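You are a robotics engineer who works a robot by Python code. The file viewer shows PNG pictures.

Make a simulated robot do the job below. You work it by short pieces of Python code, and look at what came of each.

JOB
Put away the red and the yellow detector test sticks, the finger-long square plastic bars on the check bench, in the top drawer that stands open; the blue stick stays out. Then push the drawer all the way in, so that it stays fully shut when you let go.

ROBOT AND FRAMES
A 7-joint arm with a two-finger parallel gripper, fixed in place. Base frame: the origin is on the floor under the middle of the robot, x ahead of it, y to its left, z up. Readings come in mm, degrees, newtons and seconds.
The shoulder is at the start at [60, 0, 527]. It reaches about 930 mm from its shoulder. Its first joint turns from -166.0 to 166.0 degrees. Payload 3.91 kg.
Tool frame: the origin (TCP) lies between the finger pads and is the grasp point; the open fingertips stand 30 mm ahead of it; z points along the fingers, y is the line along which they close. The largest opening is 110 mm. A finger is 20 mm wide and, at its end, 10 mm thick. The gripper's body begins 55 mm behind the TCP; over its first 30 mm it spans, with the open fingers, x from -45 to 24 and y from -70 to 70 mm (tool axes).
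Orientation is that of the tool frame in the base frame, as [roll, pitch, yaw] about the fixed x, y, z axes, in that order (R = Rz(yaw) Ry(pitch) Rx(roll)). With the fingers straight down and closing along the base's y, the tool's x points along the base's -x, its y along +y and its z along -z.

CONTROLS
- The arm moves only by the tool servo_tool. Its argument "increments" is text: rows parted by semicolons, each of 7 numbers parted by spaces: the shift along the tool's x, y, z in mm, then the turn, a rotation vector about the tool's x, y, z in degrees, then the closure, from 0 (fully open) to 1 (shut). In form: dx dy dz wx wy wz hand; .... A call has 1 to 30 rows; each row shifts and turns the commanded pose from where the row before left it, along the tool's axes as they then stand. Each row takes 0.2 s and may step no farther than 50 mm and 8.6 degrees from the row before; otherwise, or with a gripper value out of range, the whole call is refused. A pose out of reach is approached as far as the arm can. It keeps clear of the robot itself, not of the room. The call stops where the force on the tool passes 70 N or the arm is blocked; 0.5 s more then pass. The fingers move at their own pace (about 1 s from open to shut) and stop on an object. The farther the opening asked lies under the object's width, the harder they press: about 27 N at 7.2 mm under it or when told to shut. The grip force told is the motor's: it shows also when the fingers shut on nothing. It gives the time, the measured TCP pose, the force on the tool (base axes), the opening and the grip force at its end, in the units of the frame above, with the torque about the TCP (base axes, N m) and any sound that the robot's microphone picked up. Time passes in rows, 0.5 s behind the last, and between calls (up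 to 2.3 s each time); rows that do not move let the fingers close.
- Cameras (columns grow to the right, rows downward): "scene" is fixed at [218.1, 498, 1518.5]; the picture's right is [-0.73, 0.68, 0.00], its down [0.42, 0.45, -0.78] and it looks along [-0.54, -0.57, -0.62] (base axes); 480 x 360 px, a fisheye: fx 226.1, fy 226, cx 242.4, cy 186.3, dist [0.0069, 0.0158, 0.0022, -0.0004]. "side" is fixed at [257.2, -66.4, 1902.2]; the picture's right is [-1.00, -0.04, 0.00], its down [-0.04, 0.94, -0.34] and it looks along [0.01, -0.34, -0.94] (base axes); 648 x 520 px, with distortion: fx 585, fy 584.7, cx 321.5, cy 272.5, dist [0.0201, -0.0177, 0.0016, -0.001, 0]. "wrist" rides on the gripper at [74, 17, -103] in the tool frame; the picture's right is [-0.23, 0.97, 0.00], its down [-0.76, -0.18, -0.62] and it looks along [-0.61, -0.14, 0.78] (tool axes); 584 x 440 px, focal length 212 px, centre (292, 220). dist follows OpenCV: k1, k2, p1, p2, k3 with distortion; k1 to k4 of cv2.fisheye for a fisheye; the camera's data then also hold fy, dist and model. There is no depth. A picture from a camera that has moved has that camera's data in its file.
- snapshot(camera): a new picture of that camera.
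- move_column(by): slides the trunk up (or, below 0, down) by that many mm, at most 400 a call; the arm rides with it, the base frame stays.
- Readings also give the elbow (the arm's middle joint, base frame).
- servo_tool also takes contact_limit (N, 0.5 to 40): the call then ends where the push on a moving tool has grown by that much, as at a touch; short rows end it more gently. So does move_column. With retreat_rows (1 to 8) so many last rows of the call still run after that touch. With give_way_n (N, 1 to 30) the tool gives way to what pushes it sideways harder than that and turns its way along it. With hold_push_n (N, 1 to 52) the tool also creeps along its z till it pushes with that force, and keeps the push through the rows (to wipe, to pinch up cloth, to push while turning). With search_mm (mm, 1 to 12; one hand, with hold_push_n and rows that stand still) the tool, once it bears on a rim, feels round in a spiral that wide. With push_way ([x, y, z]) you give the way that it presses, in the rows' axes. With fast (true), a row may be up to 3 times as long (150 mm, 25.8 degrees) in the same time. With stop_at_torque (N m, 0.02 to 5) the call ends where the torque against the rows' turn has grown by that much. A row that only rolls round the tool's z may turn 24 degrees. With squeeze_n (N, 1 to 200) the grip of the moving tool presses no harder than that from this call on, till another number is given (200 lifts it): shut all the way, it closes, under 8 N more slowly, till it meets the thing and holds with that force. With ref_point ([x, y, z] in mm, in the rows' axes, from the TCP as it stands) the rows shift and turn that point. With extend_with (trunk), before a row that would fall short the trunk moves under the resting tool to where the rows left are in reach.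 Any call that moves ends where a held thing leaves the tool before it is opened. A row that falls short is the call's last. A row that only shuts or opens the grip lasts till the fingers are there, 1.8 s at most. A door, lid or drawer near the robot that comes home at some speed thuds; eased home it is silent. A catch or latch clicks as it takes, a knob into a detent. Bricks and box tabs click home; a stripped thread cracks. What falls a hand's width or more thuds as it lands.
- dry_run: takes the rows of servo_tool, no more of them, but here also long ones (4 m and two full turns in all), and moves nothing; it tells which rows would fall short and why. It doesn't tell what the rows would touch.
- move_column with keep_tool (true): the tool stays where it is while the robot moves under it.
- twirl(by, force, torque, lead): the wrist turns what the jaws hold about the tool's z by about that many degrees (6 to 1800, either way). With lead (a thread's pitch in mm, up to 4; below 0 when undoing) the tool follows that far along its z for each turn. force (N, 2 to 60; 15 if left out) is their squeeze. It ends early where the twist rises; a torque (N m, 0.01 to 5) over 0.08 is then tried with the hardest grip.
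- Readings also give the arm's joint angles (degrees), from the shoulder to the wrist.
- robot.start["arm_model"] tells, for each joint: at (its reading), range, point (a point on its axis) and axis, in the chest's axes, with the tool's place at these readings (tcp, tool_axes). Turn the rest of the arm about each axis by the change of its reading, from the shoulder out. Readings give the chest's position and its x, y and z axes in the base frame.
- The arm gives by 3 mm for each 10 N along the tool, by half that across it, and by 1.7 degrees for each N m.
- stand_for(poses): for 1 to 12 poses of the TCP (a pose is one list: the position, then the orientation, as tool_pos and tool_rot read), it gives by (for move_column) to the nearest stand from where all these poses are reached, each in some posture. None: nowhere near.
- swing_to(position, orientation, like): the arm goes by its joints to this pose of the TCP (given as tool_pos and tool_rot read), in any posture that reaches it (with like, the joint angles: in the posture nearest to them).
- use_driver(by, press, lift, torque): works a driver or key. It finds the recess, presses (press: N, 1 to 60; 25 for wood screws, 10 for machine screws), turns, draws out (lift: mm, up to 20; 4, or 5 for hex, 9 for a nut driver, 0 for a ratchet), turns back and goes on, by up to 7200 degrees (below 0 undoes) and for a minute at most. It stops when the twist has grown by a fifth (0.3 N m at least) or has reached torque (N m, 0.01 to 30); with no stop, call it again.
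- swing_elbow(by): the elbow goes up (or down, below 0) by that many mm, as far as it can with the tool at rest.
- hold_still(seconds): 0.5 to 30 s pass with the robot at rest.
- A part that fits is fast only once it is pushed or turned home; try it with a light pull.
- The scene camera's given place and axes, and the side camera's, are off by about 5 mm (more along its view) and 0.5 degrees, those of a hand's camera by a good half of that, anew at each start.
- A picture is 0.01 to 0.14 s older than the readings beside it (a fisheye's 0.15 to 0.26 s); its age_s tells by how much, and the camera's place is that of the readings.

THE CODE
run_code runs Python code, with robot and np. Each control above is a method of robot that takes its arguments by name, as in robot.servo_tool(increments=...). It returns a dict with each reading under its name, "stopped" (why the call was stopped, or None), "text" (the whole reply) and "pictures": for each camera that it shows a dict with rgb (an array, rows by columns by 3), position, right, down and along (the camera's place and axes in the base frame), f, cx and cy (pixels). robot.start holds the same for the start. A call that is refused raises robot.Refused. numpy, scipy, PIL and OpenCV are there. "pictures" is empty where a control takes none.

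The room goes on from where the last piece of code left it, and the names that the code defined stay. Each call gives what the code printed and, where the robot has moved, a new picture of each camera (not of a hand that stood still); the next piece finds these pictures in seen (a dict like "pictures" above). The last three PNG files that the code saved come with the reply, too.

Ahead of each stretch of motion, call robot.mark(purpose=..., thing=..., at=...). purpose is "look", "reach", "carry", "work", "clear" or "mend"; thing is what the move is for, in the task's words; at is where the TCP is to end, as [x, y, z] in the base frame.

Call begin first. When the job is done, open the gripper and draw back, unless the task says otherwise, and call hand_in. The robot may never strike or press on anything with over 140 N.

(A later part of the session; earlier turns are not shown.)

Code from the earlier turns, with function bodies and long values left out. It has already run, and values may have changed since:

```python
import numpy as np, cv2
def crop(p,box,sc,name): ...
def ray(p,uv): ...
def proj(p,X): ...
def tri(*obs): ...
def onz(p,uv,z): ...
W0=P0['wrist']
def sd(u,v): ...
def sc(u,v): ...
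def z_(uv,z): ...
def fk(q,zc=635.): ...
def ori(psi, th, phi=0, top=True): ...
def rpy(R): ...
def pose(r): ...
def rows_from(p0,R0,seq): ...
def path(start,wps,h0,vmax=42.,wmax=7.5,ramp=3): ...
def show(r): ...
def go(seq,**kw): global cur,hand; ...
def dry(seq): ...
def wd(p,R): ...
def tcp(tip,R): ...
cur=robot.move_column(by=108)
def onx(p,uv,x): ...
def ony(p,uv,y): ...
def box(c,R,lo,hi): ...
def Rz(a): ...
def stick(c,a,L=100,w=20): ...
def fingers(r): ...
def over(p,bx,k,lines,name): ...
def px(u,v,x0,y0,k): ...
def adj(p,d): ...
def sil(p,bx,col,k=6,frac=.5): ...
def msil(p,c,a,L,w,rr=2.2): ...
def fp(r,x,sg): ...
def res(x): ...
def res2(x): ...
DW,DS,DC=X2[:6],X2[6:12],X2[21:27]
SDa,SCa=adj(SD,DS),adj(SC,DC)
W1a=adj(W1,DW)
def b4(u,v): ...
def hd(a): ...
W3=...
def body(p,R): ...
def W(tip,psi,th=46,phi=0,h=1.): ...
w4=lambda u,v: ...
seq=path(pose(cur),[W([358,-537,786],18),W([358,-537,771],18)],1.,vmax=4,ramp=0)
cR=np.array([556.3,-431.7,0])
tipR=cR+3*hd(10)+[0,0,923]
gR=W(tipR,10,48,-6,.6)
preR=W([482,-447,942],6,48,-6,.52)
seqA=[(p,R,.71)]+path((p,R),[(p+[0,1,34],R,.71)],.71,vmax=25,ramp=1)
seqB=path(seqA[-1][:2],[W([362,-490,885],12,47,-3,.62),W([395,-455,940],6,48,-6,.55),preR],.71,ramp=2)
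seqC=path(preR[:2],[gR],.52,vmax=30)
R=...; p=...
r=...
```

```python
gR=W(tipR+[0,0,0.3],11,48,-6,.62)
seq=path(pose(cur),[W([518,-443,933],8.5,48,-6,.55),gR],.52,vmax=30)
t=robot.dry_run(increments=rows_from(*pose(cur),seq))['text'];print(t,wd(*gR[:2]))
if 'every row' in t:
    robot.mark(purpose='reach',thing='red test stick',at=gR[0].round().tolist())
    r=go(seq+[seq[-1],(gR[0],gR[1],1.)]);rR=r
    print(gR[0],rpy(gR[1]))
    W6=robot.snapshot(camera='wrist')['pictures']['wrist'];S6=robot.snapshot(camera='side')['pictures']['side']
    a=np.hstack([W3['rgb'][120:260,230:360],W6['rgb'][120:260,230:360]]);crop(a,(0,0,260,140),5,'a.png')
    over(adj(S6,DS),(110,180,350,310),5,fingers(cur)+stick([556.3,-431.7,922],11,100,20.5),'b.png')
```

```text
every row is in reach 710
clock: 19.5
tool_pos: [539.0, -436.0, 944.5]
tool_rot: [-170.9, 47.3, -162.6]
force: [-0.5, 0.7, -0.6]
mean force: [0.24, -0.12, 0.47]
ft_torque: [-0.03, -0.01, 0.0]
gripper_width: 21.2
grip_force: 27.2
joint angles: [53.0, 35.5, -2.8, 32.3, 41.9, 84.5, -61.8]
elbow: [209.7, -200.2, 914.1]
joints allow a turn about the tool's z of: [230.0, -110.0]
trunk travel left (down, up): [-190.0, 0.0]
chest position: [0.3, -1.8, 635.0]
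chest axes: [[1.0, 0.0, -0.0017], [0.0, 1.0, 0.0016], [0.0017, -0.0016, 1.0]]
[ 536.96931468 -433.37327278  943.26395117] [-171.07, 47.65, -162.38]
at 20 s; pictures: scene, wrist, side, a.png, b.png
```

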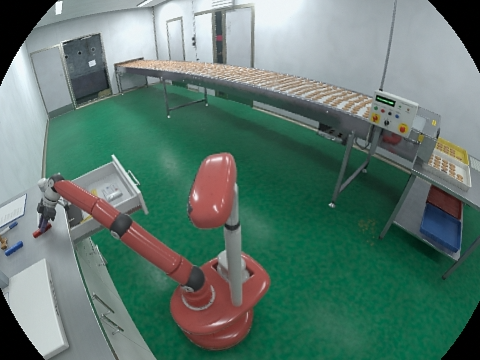

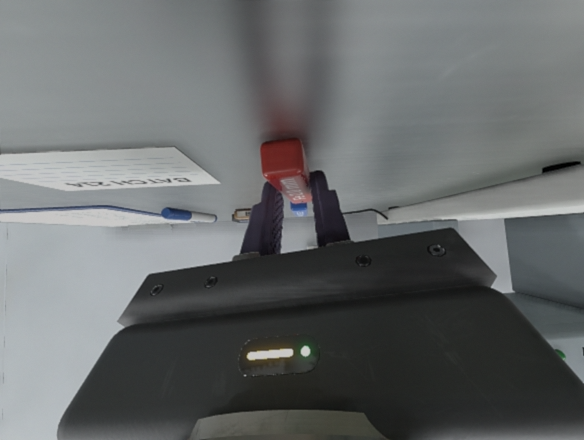

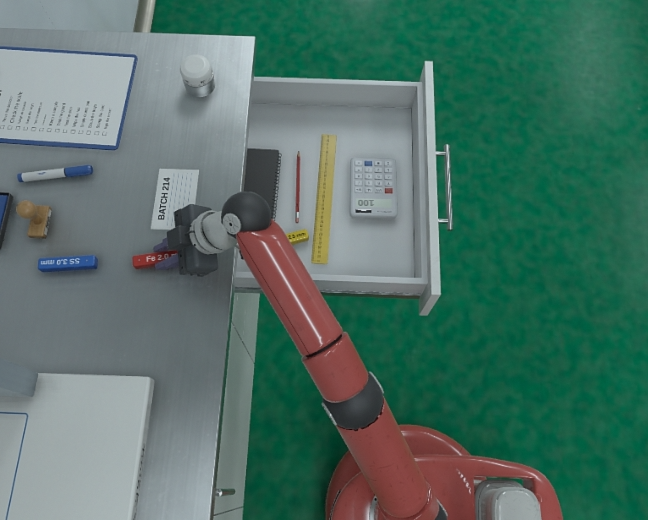

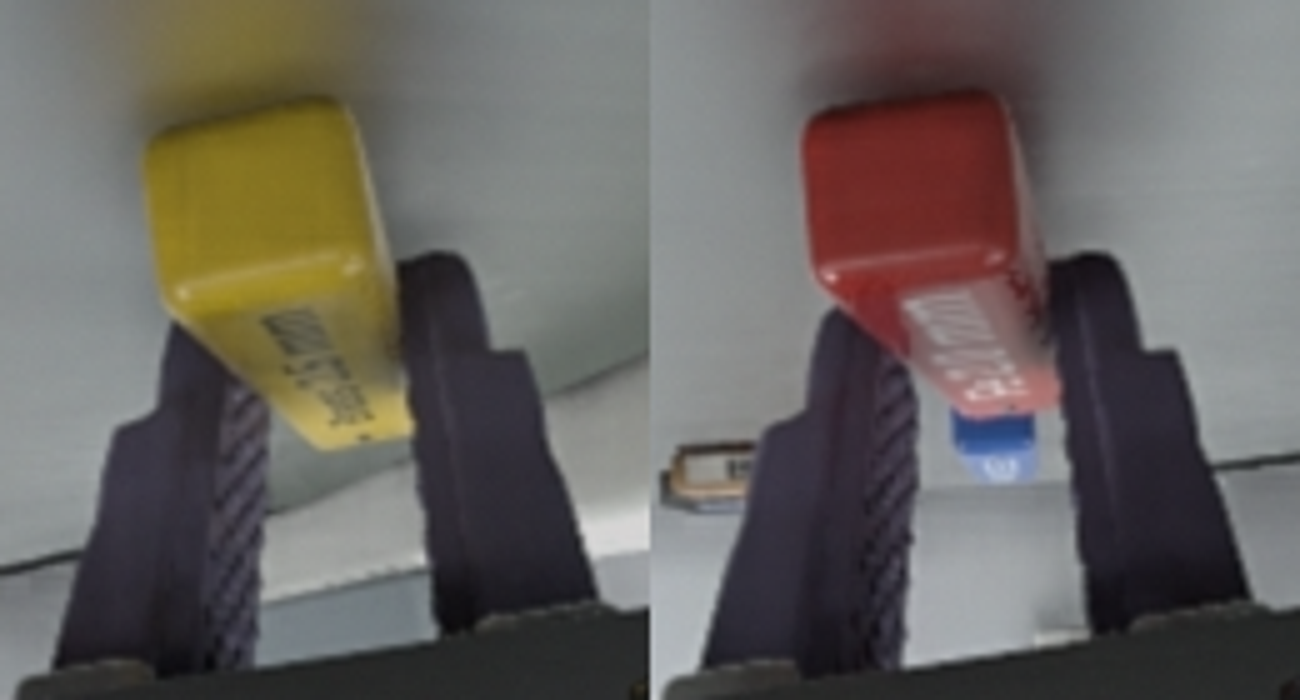

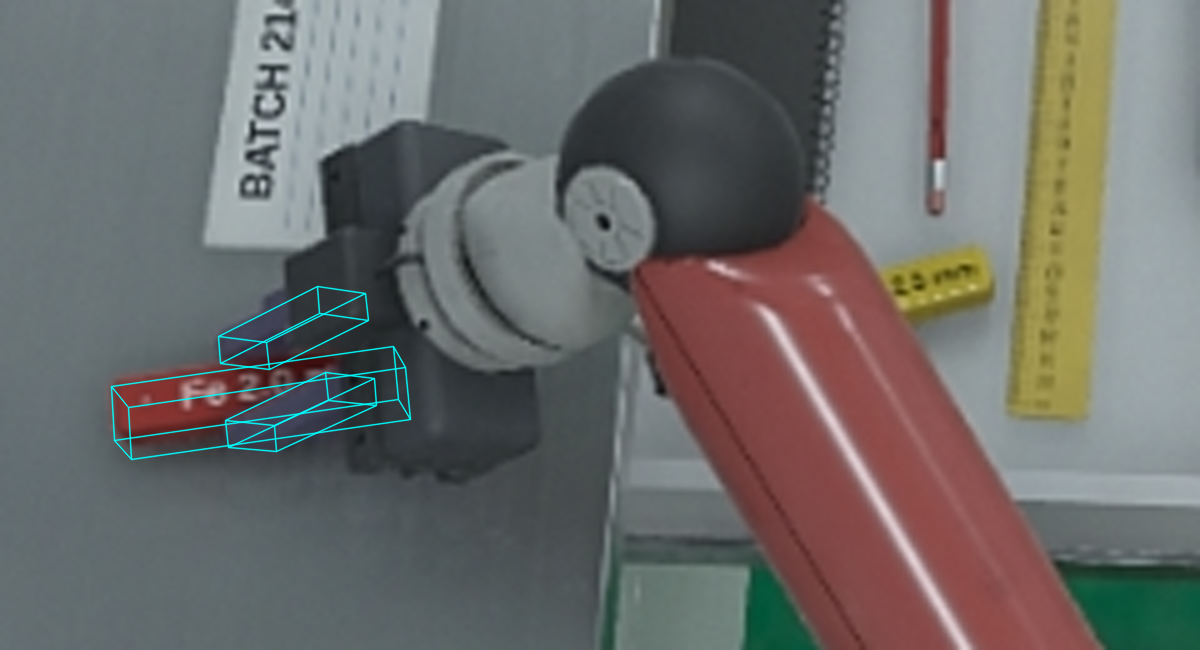

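```python
seq=path(pose(cur),[W([527,-432,945],9,48,-6),W([440,-440,953],11,48,-5),W([365,-460,937],15,48,-3),W([357,-481,870],18,48,-2),W([356,-489,798],18,48,-2)],1.)
for p,R,h in seq:print((p+30*R[:,2]).round(),(p+R@[74,17,-103]).round(),(p-205*R[:,2]).round(),wd(p,R))
t=robot.dry_run(increments=rows_from(*pose(cur),seq))['text'];print(t)
if 'every row' in t:
    robot.mark(purpose='carry',thing='red test stick',at=W([356,-489,781],18,48,-2)[0].round().tolist())
    r=go(seq);r7=r
    W7=robot.snapshot(camera='wrist')['pictures']['wrist'];S7=robot.snapshot(camera='side')['pictures']['side']
    a=np.hstack([W3['rgb'][120:260,230:360],W6['rgb'][120:260,230:360],W7['rgb'][120:260,230:360]]);crop(a,(0,0,390,140),4,'a.png')
    over(adj(S7,DS),(200,150,400,320),5,fingers(cur),'b.png')
    p,R=pose(cur);print(p+30*R[:,2])
```

```text
[ 554. -433.  931.] [ 404. -439.  963.] [ 379. -447. 1088.] 712
[ 537. -432.  941.] [ 388. -436.  974.] [ 362. -444. 1098.] 709
[ 509. -433.  948.] [ 359. -436.  980.] [ 334. -444. 1104.] 702
[ 470. -436.  952.] [ 320. -442.  984.] [ 295. -452. 1108.] 695
[ 431. -441.  953.] [ 282. -451.  985.] [ 257. -463. 1109.] 691
[ 393. -449.  948.] [ 244. -464.  981.] [ 220. -478. 1105.] 689
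[ 363. -463.  932.] [ 215. -485.  965.] [ 193. -503. 1089.] 690
[ 358. -475.  895.] [ 211. -503.  928.] [ 190. -522. 1052.] 681
[ 357. -483.  857.] [ 210. -512.  890.] [ 189. -532. 1014.] 666
[ 356. -487.  827.] [ 209. -516.  861.] [ 188. -536.  985.] 653
[ 356. -489.  808.] [ 209. -517.  841.] [ 188. -537.  965.] 644
[ 356. -489.  798.] [ 209. -518.  831.] [ 188. -538.  955.] 639
every row is in reach
clock: 22.4
tool_pos: [335.1, -495.5, 817.9]
tool_rot: [-177.1, 48.0, -159.9]
force: [0.1, 0.1, -1.1]
ft_torque: [0.0, 0.0, -0.01]
gripper_width: 21.2
grip_force: 27.2
joint angles: [75.4, 27.1, -1.8, 68.5, 49.0, 88.7, -99.0]
elbow: [111.1, -197.4, 950.0]
joints allow a turn about the tool's z of: [280.0, -70.0]
trunk travel left (down, up): [-190.0, 0.0]
chest position: [-0.4, -2.0, 635.0]
chest axes: [[1.0, 0.0, -0.0005], [0.0, 1.0, 0.0019], [0.0005, -0.0019, 1.0]]
[ 356.53128149 -489.27349032  797.85178933]
at 22 s; pictures: scene, wrist, side, a.png, b.png
```

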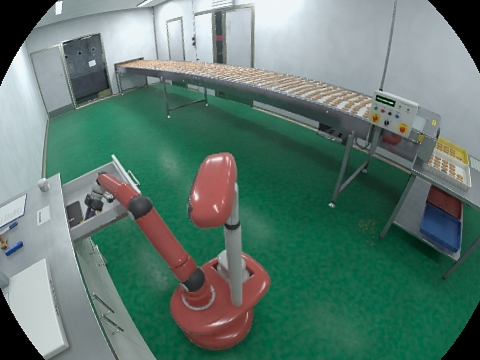

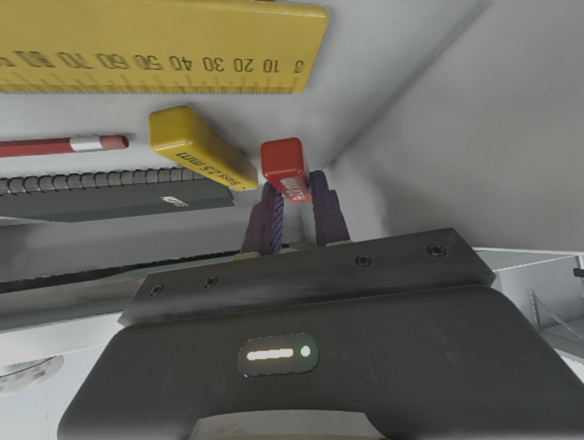

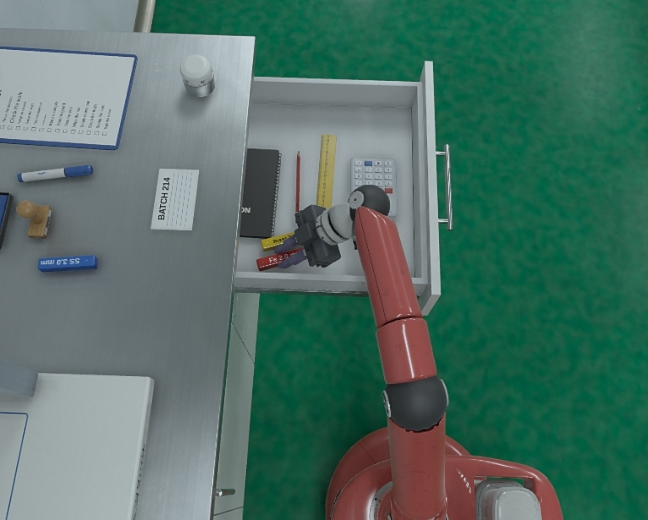

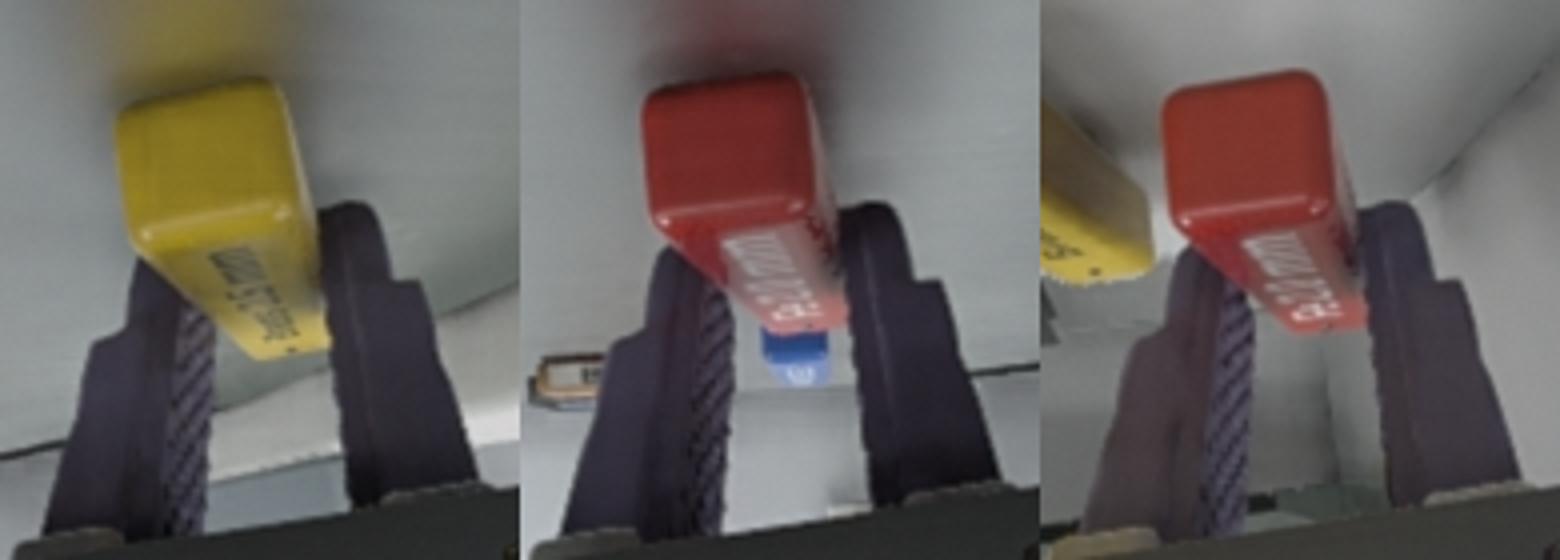

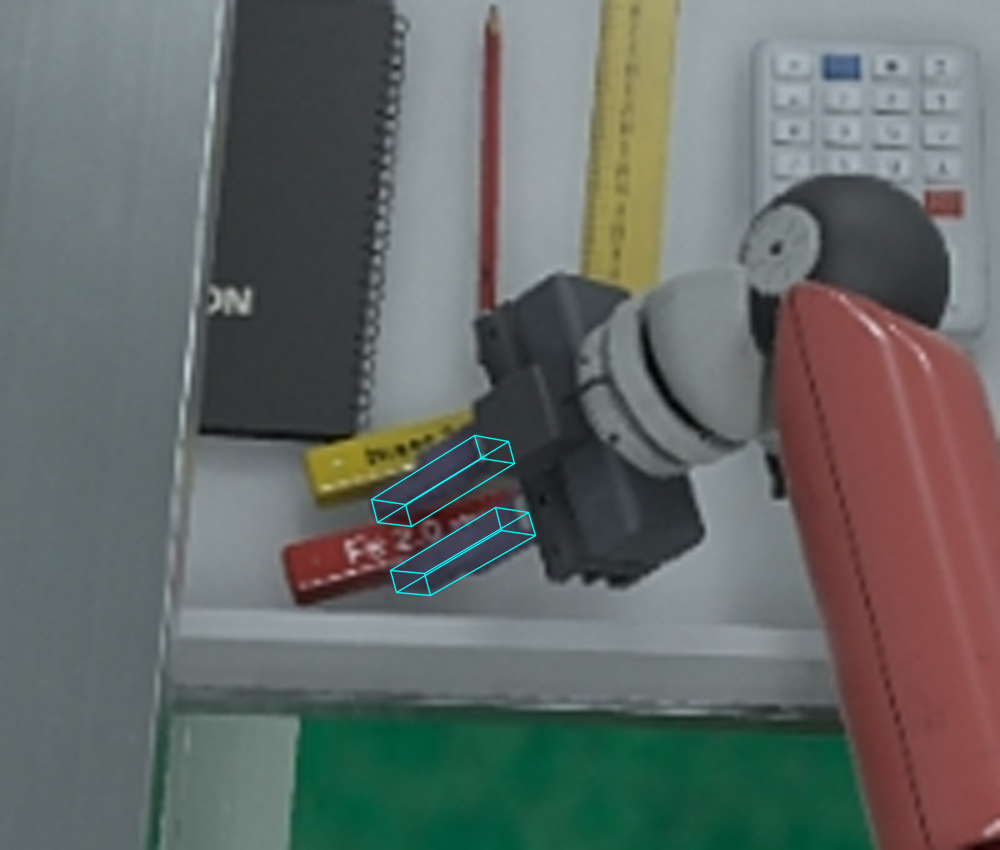

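```python
seq=path(pose(cur),[W([356,-489.5,786],18,48,-4),W([356,-489.5,776],18,48,-4)],1.,vmax=3.5,ramp=0)
r=go(seq,contact_limit=2.5)
p,R=pose(cur);print(p+30*R[:,2])
```

```text
clock: 24.2
tool_pos: [334.3, -494.2, 801.4]
tool_rot: [-173.9, 48.3, -157.6]
force: [0.7, -0.1, -1.3]
ft_torque: [0.06, 0.0, 0.03]
gripper_width: 21.5
grip_force: 26.8
joint angles: [75.6, 25.8, -1.7, 73.2, 49.4, 85.2, -103.3]
elbow: [108.9, -190.9, 954.0]
joints allow a turn about the tool's z of: [280.0, -70.0]
trunk travel left (down, up): [-190.0, 0.0]
chest position: [-0.4, -2.0, 635.0]
chest axes: [[1.0, 0.0, -0.0005], [0.0, 1.0, 0.0019], [0.0005, -0.0019, 1.0]]
stopped in row 7: the force on the tool changed by as much as was asked; the commanded pose now lies on the row's line, as far along as the tool got
[ 356.10660804 -488.66005931  781.5560865 ]
at 24 s; pictures: scene, wrist, side
```

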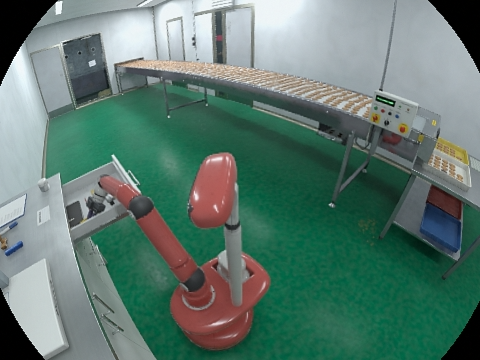

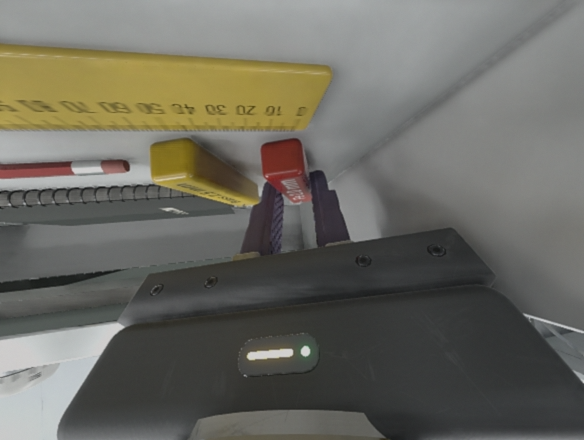

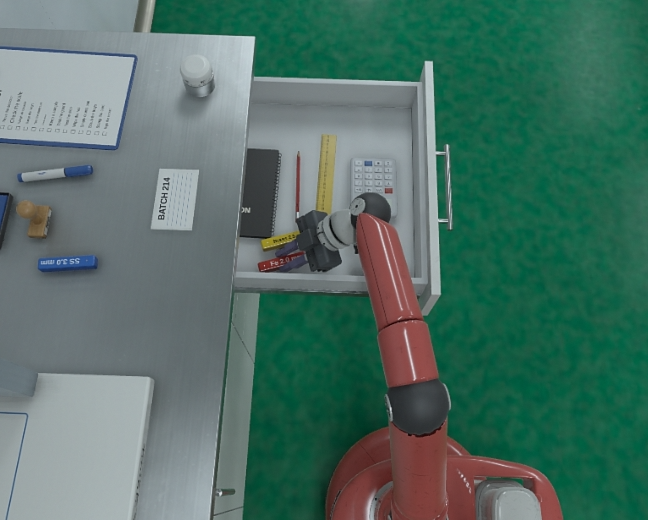

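```python
W0a=adj(W0,DW)
print('seam',tri((W1a,px(668,407,0,170,6)),(W0a,px(137,564,0,0,2))))
print('door handle tips',tri((W1a,(275,170)),(W0a,(270.5,201))),tri((W1a,(324.5,160)),(W0a,(332,189.5))))
print('seam side',ony(SDa,sd(467,648)[1],-400),ony(SDa,sd(508,724)[1],-400),ony(W1a,px(668,407,0,170,6),-400),ony(W1a,px(870,200,0,170,6),-400))
p,R=pose(cur)
seqA=[(p,R,.725)]+path((p,R),[(p+[0,0,36],R,.725)],.725,vmax=25,ramp=1)
preP=W([30,-510,820],-15,70,0,1.)
seqB=path(seqA[-1][:2],[W([335,-492,885],14,48,-2,.76),W([255,-493,922],6,48,0,.82),W([70,-497,925],-9,55,0,.93),W([12,-503,885],-13,63,0,1.),preP],.725,ramp=2)
seqC=path(preP[:2],[W([455,-510,820],-15,70,0,1.)],1.,vmax=49,ramp=0)
for p,R,h in seqA+seqB+seqC:print((p+30*R[:,2]).round(),(p+R@[74,17,-103]).round(),(p-205*R[:,2]).round(),wd(p,R),round(h,2))
print(len(seqA),len(seqB),len(seqC));dry(seqA[-1:]+seqB+seqC)
```

```text
seam (array([ 474. , -414.3,  724.8]), [0.2, 0.2])
door handle tips (array([431.6, -48.5, 660.6]), [0.4, 0.4]) (array([433.6,  48.2, 658.4]), [0.4, 0.4])
seam side [ 469.5 -400.   609.4] [ 470.3 -400.   168.6] [ 466.9 -400.   735.2] [ 466.6 -400.   610.8]
[ 356. -489.  782.] [ 209. -516.  813.] [ 185. -532.  937.] 624 0.72
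[ 356. -489.  791.] [ 209. -516.  822.] [ 185. -532.  946.] 629 0.72
[ 356. -489.  809.] [ 209. -516.  840.] [ 185. -532.  964.] 638 0.72
[ 356. -489.  818.] [ 209. -516.  849.] [ 185. -532.  973.] 643 0.72
[ 355. -489.  831.] [ 208. -515.  863.] [ 184. -532.  987.] 650 0.73
[ 349. -491.  858.] [ 201. -514.  891.] [ 178. -532. 1015.] 664 0.74
[ 327. -492.  893.] [ 179. -508.  927.] [ 156. -527. 1050.] 678 0.77
[ 291. -493.  914.] [ 142. -499.  948.] [ 119. -519. 1071.] 681 0.8
[ 251. -493.  922.] [ 102. -491.  956.] [  77. -510. 1079.] 677 0.82
[ 210. -494.  922.] [  60. -482.  955.] [  33. -501. 1078.] 669 0.85
[ 168. -494.  923.] [  19. -474.  952.] [ -11. -491. 1074.] 663 0.87
[ 127. -495.  924.] [ -21. -466.  948.] [ -56. -481. 1070.] 659 0.89
[  86. -496.  925.] [ -61. -459.  943.] [-102. -471. 1063.] 657 0.92
[  46. -498.  919.] [-100. -454.  929.] [-148. -462. 1047.] 653 0.95
[  15. -502.  895.] [-130. -452.  894.] [-186. -457. 1007.] 639 0.99
[  15. -506.  857.] [-128. -453.  842.] [-194. -453.  951.] 608 1.0
[  23. -509.  832.] [-118. -454.  810.] [-189. -453.  916.] 588 1.0
[  30. -510.  820.] [-111. -455.  796.] [-183. -453.  900.] 579 1.0
[  77. -510.  820.] [ -64. -455.  796.] [-136. -453.  900.] 560 1.0
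[ 124. -510.  820.] [ -16. -455.  796.] [ -89. -453.  900.] 546 1.0
[ 172. -510.  820.] [  31. -455.  796.] [ -42. -453.  900.] 535 1.0
[ 219. -510.  820.] [  78. -455.  796.] [   6. -453.  900.] 528 1.0
[ 266. -510.  820.] [ 125. -455.  796.] [  53. -453.  900.] 525 1.0
[ 313. -510.  820.] [ 173. -455.  796.] [ 100. -453.  900.] 526 1.0
[ 361. -510.  820.] [ 220. -455.  796.] [ 147. -453.  900.] 532 1.0
[ 408. -510.  820.] [ 267. -455.  796.] [ 194. -453.  900.] 542 1.0
[ 455. -510.  820.] [ 314. -455.  796.] [ 242. -453.  900.] 555 1.0
4 14 9
every row is in reach
at 24 s; pictures: scene, wrist, side
```

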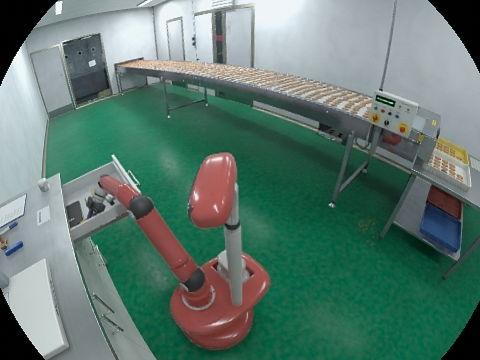

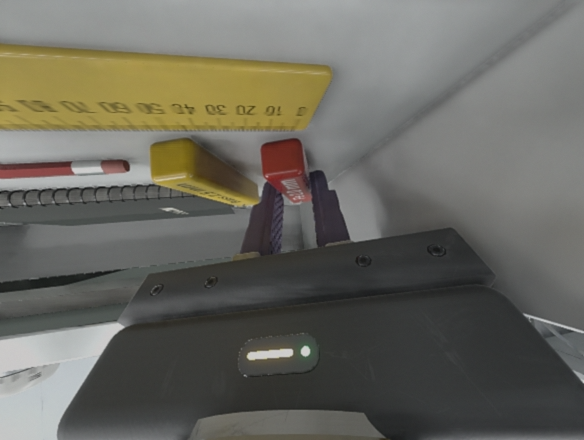

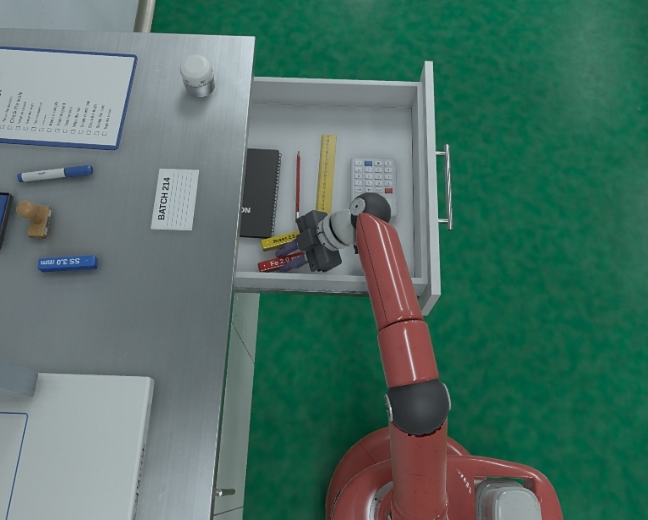

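```python
preP=W([33,-512,810],-15,74,0,1.)
seqB=path(seqA[-1][:2],[W([335,-492,885],14,48,-2,.76),W([255,-493,922],6,48,0,.82),W([70,-497,925],-9,56,0,.93),W([12,-503,882],-13,65,0,1.),preP],.725,ramp=2)
seqC=path(preP[:2],[W([475,-512,810],-15,74,0,1.)],1.,vmax=49,ramp=0)
t=robot.dry_run(increments=rows_from(*pose(cur),seqA[-1:]+seqB+seqC))['text'];print(t)
if 'every row' in t:
    robot.mark(purpose='clear',thing='red test stick',at=seqA[-1][0].round().tolist())
    r=go(seqA)
    if r['stopped'] is None and r['gripper_width']>27:
        W8=robot.snapshot(camera='wrist')['pictures']['wrist'];crop(W8,(100,0,450,260),2,'c.png')
        robot.mark(purpose='reach',thing='top drawer front',at=preP[0].round().tolist())
        r=go(seqB);r9=r
        W9=robot.snapshot(camera='wrist')['pictures']['wrist'];S9=robot.snapshot(camera='side')['pictures']['side']
        over(adj(S9,DS),(220,50,520,330),4,fingers(cur),'b.png')
```

```text
every row is in reach
clock: 25.7
tool_pos: [335.7, -493.7, 836.8]
tool_rot: [-174.0, 48.1, -157.7]
force: [0.2, 0.0, 0.1]
ft_torque: [0.01, 0.0, -0.01]
gripper_width: 30.0
grip_force: 0.1
joint angles: [75.5, 26.0, -1.7, 66.8, 49.2, 89.1, -98.6]
elbow: [108.6, -190.4, 953.8]
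joints allow a turn about the tool's z of: [270.0, -80.0]
trunk travel left (down, up): [-190.0, 0.0]
chest position: [-0.4, -2.0, 635.0]
chest axes: [[1.0, 0.0, -0.0004], [0.0, 1.0, 0.0019], [0.0004, -0.0019, 1.0]]
clock: 29.8
tool_pos: [5.7, -506.2, 817.2]
tool_rot: [-179.1, 74.0, 166.2]
force: [-0.9, 0.1, 0.2]
ft_torque: [0.0, -0.02, -0.02]
gripper_width: 0.0
grip_force: 21.2
joint angles: [110.0, 23.0, -11.1, 88.6, 73.2, 99.4, -115.7]
elbow: [-5.8, -165.4, 965.1]
joints allow a turn about the tool's z of: [290.0, -50.0]
trunk travel left (down, up): [-190.0, 0.0]
chest position: [-0.7, -0.6, 635.0]
chest axes: [[1.0, 0.0, 0.0015], [0.0, 1.0, 0.0016], [-0.0015, -0.0016, 1.0]]
at 30 s; pictures: scene, wrist, side, c.png, b.png
```

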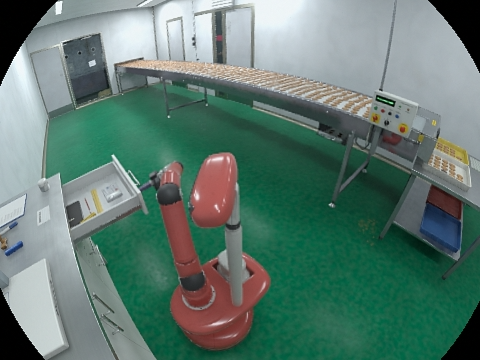

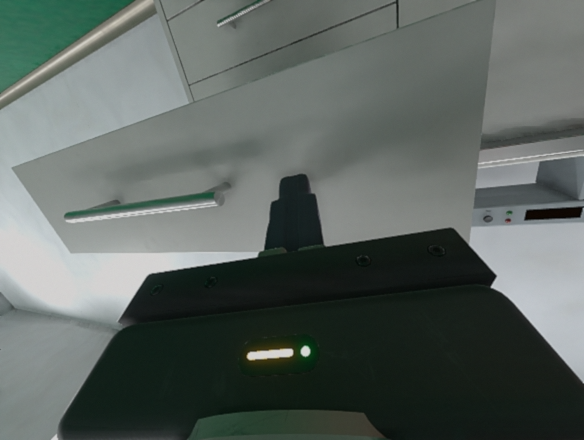

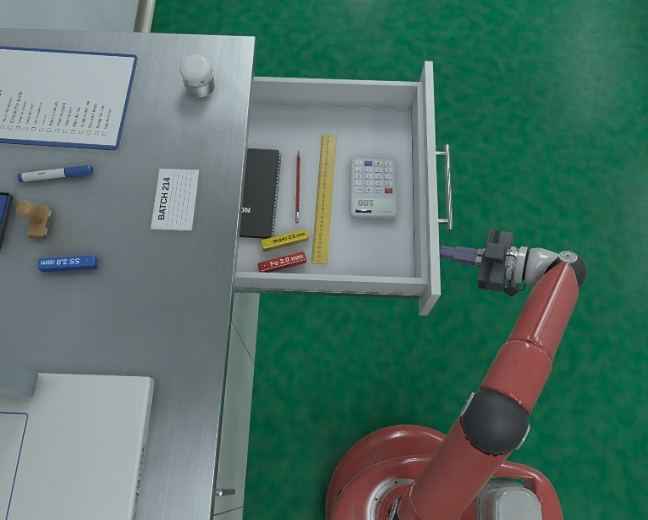

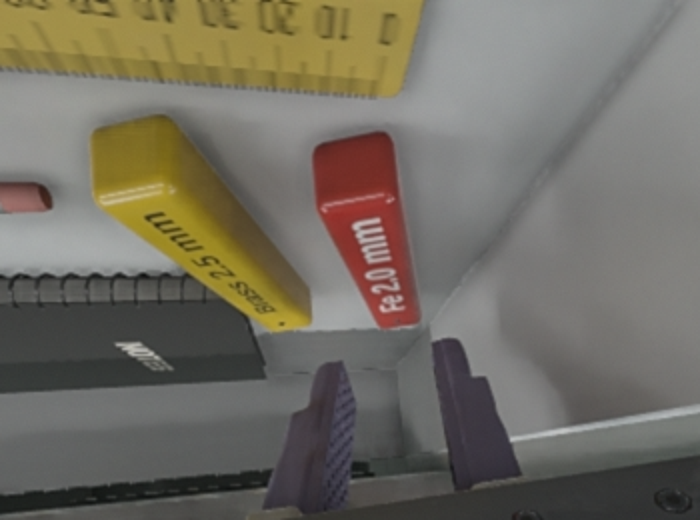

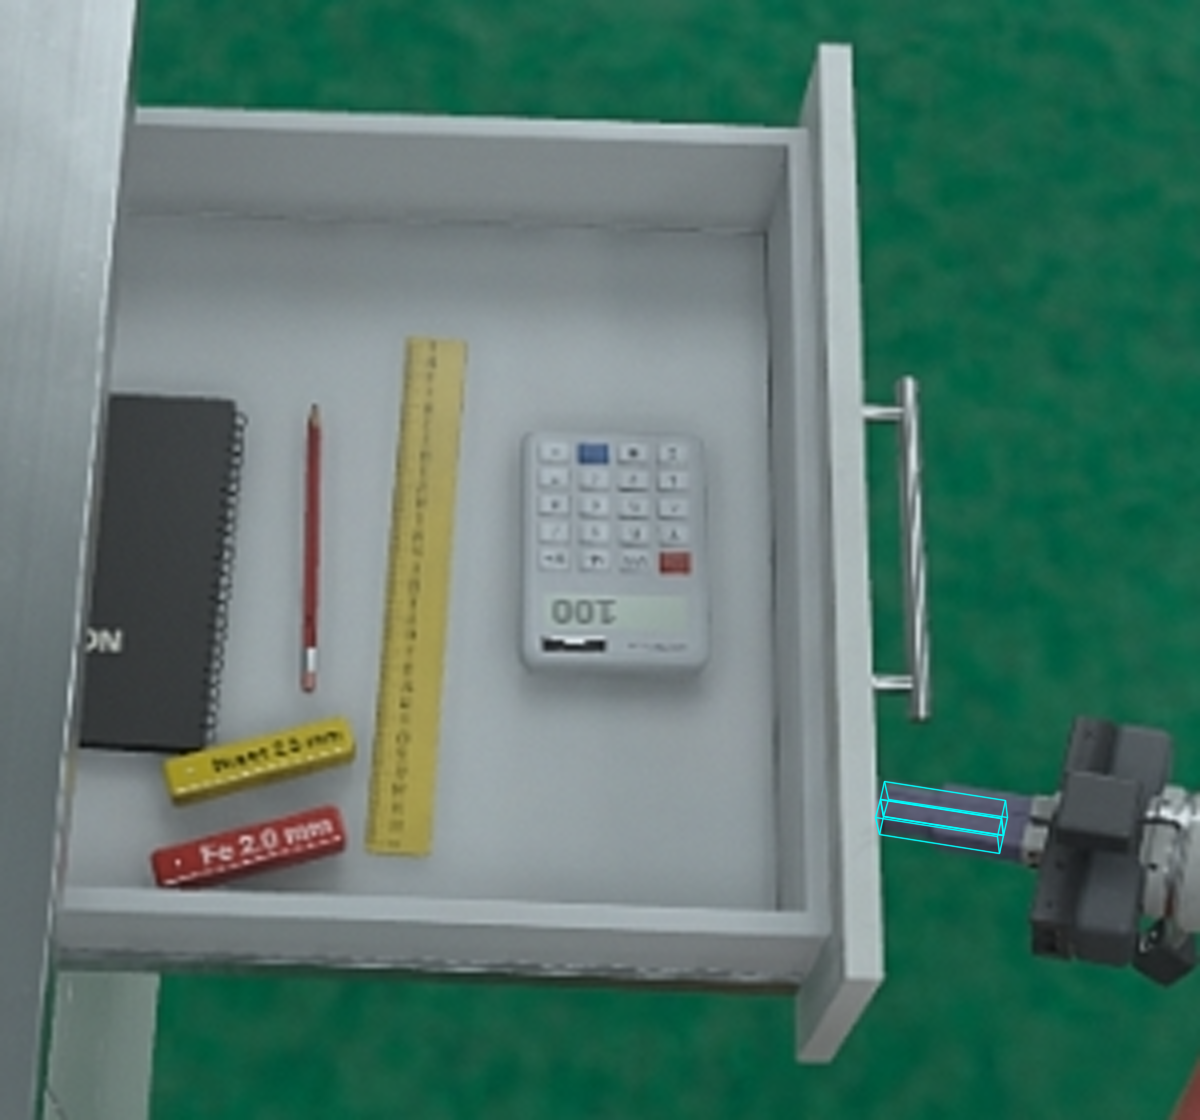

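```python
p,R=pose(cur)
steps=[6,6,6,8,12,16,20]+[24]*12+[18,11,6]
seq=[(p+[d,0,0],R,1.) for d in np.cumsum(steps)]
robot.mark(purpose='work',thing='top drawer',at=[436,-506,817])
r=go(seq);r10=r
p,R=pose(cur);print(p+30*R[:,2])
W10=robot.snapshot(camera='wrist')['pictures']['wrist'];crop(W10,(0,0,584,440),2,'a.png')
```

```text
clock: 34.6
tool_pos: [399.5, -507.4, 819.5]
tool_rot: [-179.2, 73.7, 166.1]
force: [-3.1, -0.4, -2.8]
ft_torque: [-0.02, 0.09, 0.03]
gripper_width: 0.0
grip_force: 21.0
joint angles: [74.7, 17.2, 3.6, 96.3, 85.7, 52.8, -107.7]
elbow: [98.4, -141.8, 981.2]
joints allow a turn about the tool's z of: [280.0, -60.0]
trunk travel left (down, up): [-190.0, 0.0]
chest position: [-0.1, -1.0, 634.4]
chest axes: [[1.0, 0.0001, -0.0004], [-0.0001, 1.0, 0.0016], [0.0004, -0.0016, 1.0]]
[ 427.34761672 -514.72308969  811.08081948]
at 35 s; pictures: scene, wrist, side, a.png
```

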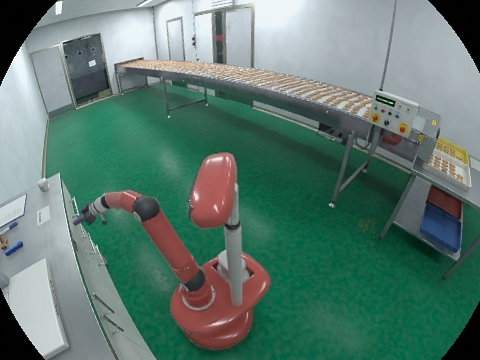

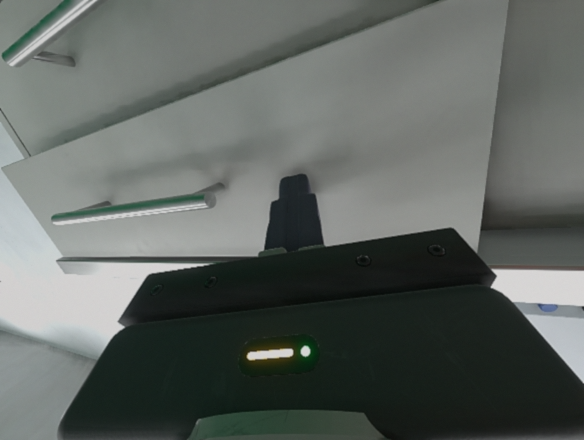

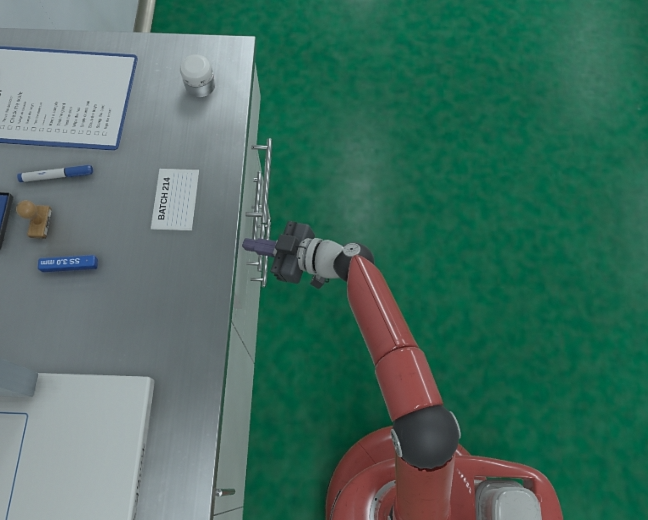

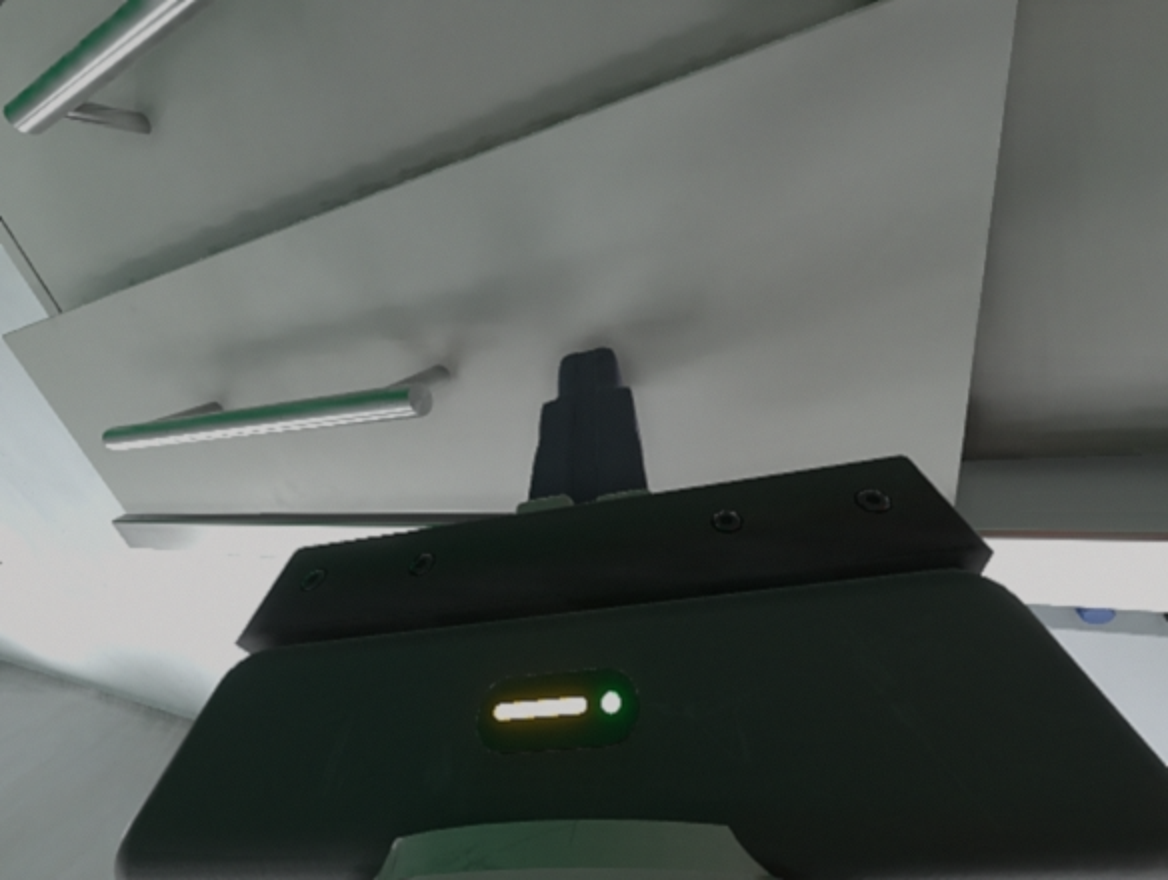

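```python
p,R=pose(cur)
seq=[(p+[d,0,0],R,1.) for d in np.cumsum([5]*5+[3]*9)]
r=go(seq,contact_limit=22);r11=r
p,R=pose(cur);print(p+30*R[:,2])
W11=robot.snapshot(camera='wrist')['pictures']['wrist'];crop(W11,(0,0,584,440),2,'a.png')
S11=robot.snapshot(camera='side')['pictures']['side'];crop(S11,(200,40,360,340),4,'b.png')
```

```text
clock: 37.7
tool_pos: [435.7, -506.9, 818.8]
tool_rot: [-178.9, 73.4, 166.2]
force: [-7.7, 0.6, -0.4]
ft_torque: [-0.01, 0.03, 0.04]
gripper_width: 0.0
grip_force: 21.1
joint angles: [73.6, 19.1, 7.4, 93.5, 85.0, 48.0, -106.0]
elbow: [108.8, -152.0, 973.9]
joints allow a turn about the tool's z of: [280.0, -60.0]
trunk travel left (down, up): [-189.0, 1.0]
chest position: [-0.2, -1.0, 634.1]
chest axes: [[1.0, 0.0008, 0.0002], [-0.0008, 1.0, 0.0014], [-0.0002, -0.0014, 1.0]]
heard: click
stopped in row 13: the force on the tool changed by as much as was asked; the commanded pose now lies on the row's line, as far along as the tool got
[ 463.47727485 -514.31579494  810.23092844]
at 38 s; pictures: scene, wrist, side, a.png, b.png
```

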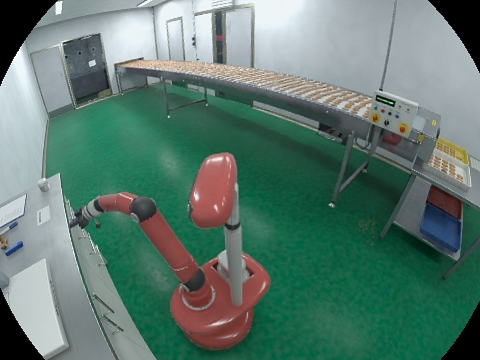

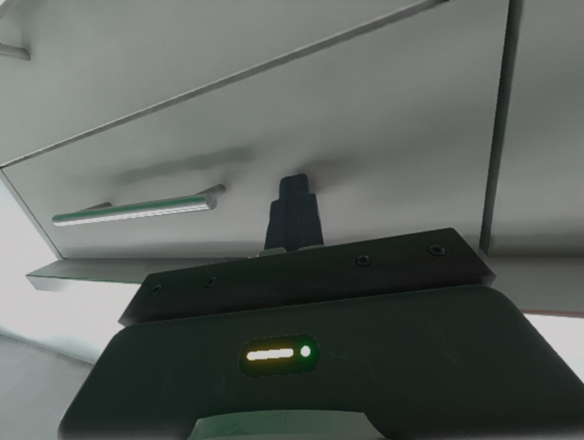

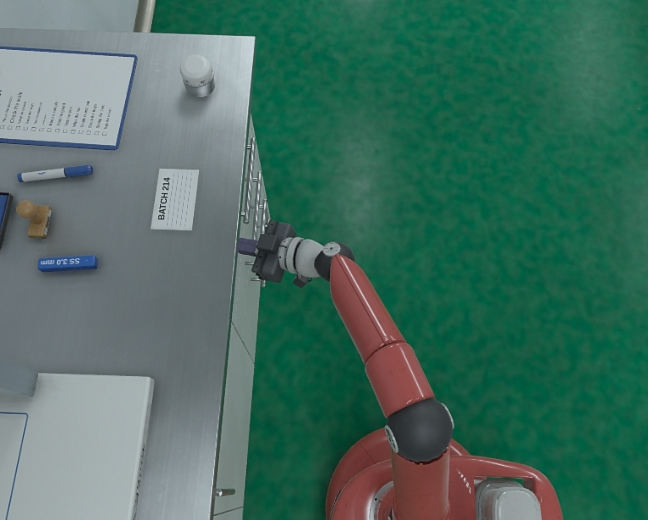

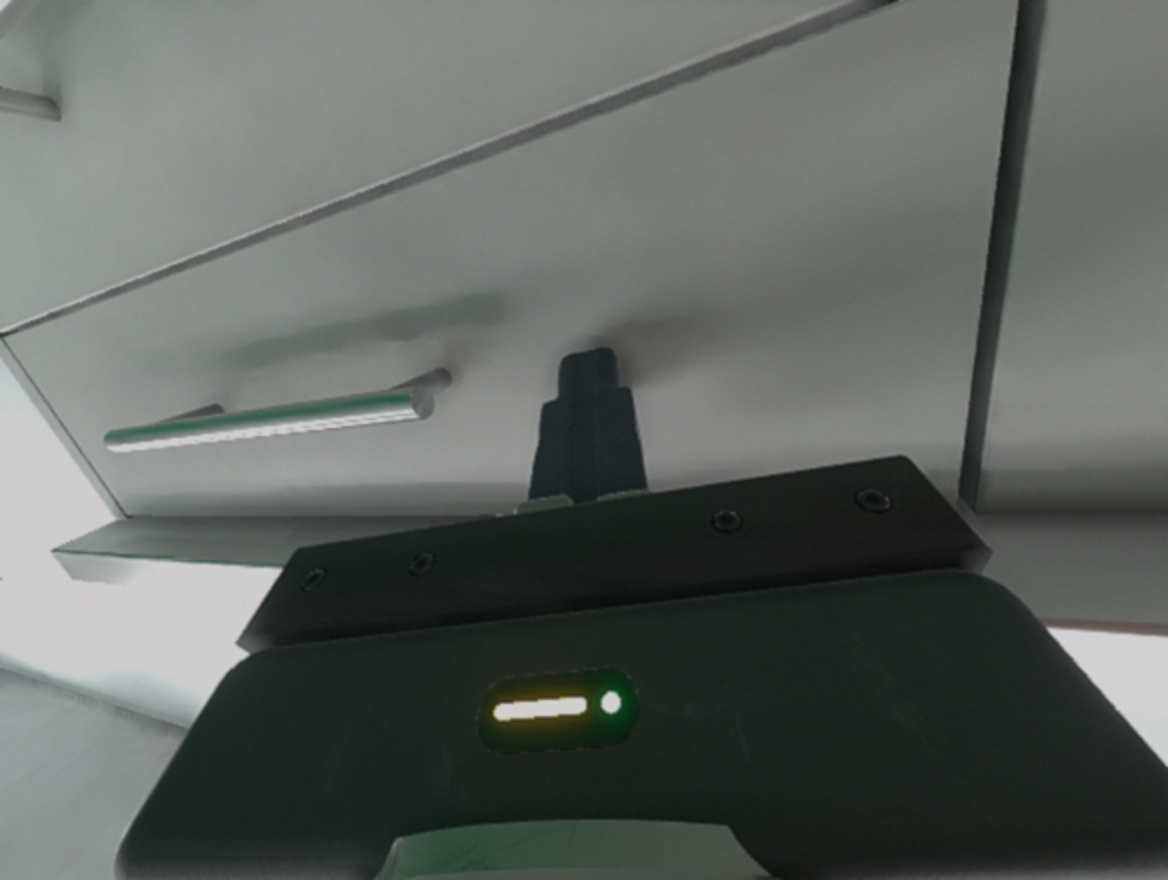

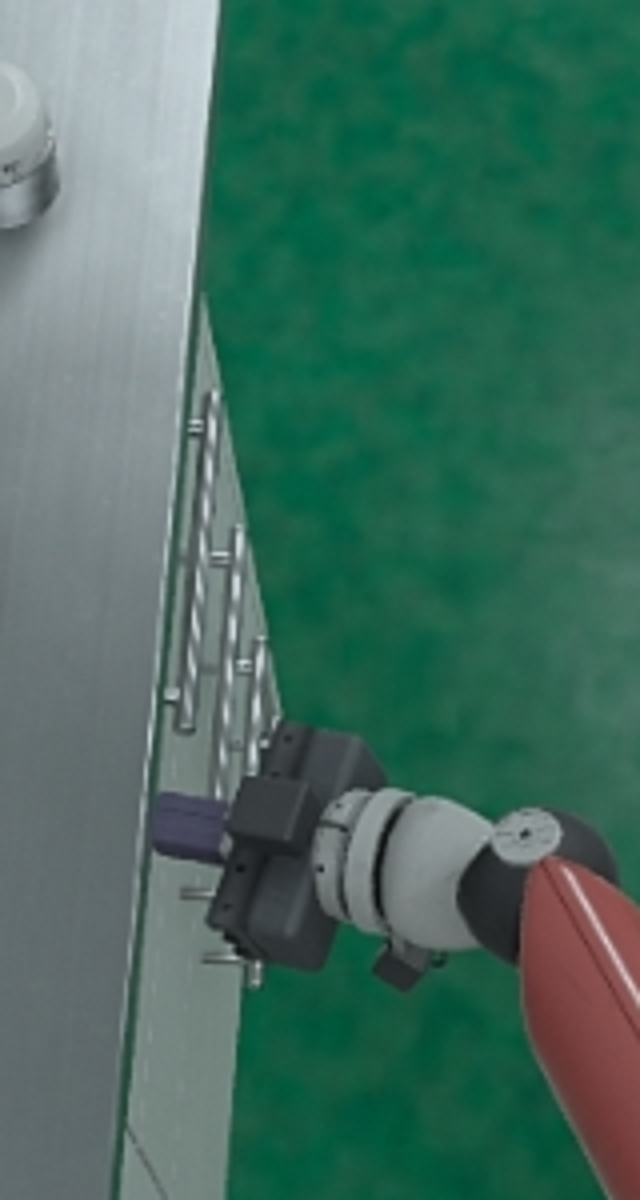

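```python
p,R=pose(cur)
ds=np.cumsum([8,16,26,30,30,26,16,8]);hs=[1,1,1,.7,.35,0,0,0]
seq=[(p+np.array([-1,.2,.12])*d,R,h) for d,h in zip(ds,hs)]
robot.mark(purpose='clear',thing='top drawer',at=seq[-1][0].round().tolist())
r=go(seq)
W12=robot.snapshot(camera='wrist')['pictures']['wrist'];crop(W12,(0,0,584,440),2,'a.png')
S12=robot.snapshot(camera='side')['pictures']['side']
crop(np.hstack([S11['rgb'][100:300,220:300],S12['rgb'][100:300,220:300]]),(0,0,160,200),6,'b.png')
for S_ in(S11,S12):print(S_['rgb'][160:215,240:258].astype(float).mean((0,2)).round())
```

```text
clock: 39.7
tool_pos: [278.4, -474.3, 838.3]
tool_rot: [179.7, 74.3, 164.8]
force: [-0.4, -1.1, 0.3]
ft_torque: [-0.08, -0.01, 0.02]
gripper_width: 109.7
grip_force: 0.1
joint angles: [85.5, 8.4, -1.0, 105.5, 82.3, 67.4, -109.8]
elbow: [67.6, -91.8, 997.8]
joints allow a turn about the tool's z of: [280.0, -60.0]
trunk travel left (down, up): [-189.0, 1.0]
chest position: [-0.4, -0.6, 634.0]
chest axes: [[1.0, 0.0, 0.0002], [0.0, 1.0, 0.001], [-0.0002, -0.001, 1.0]]
[122. 115. 116. 110. 106. 103. 105. 112. 117. 118. 128. 131. 123. 124. 126. 117. 118. 130.]
[122. 115. 115. 110. 106. 103. 106. 112. 117. 118. 127. 130. 123. 125. 127. 118. 119. 131.]
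at 40 s; pictures: scene, wrist, side, a.png, b.png
```

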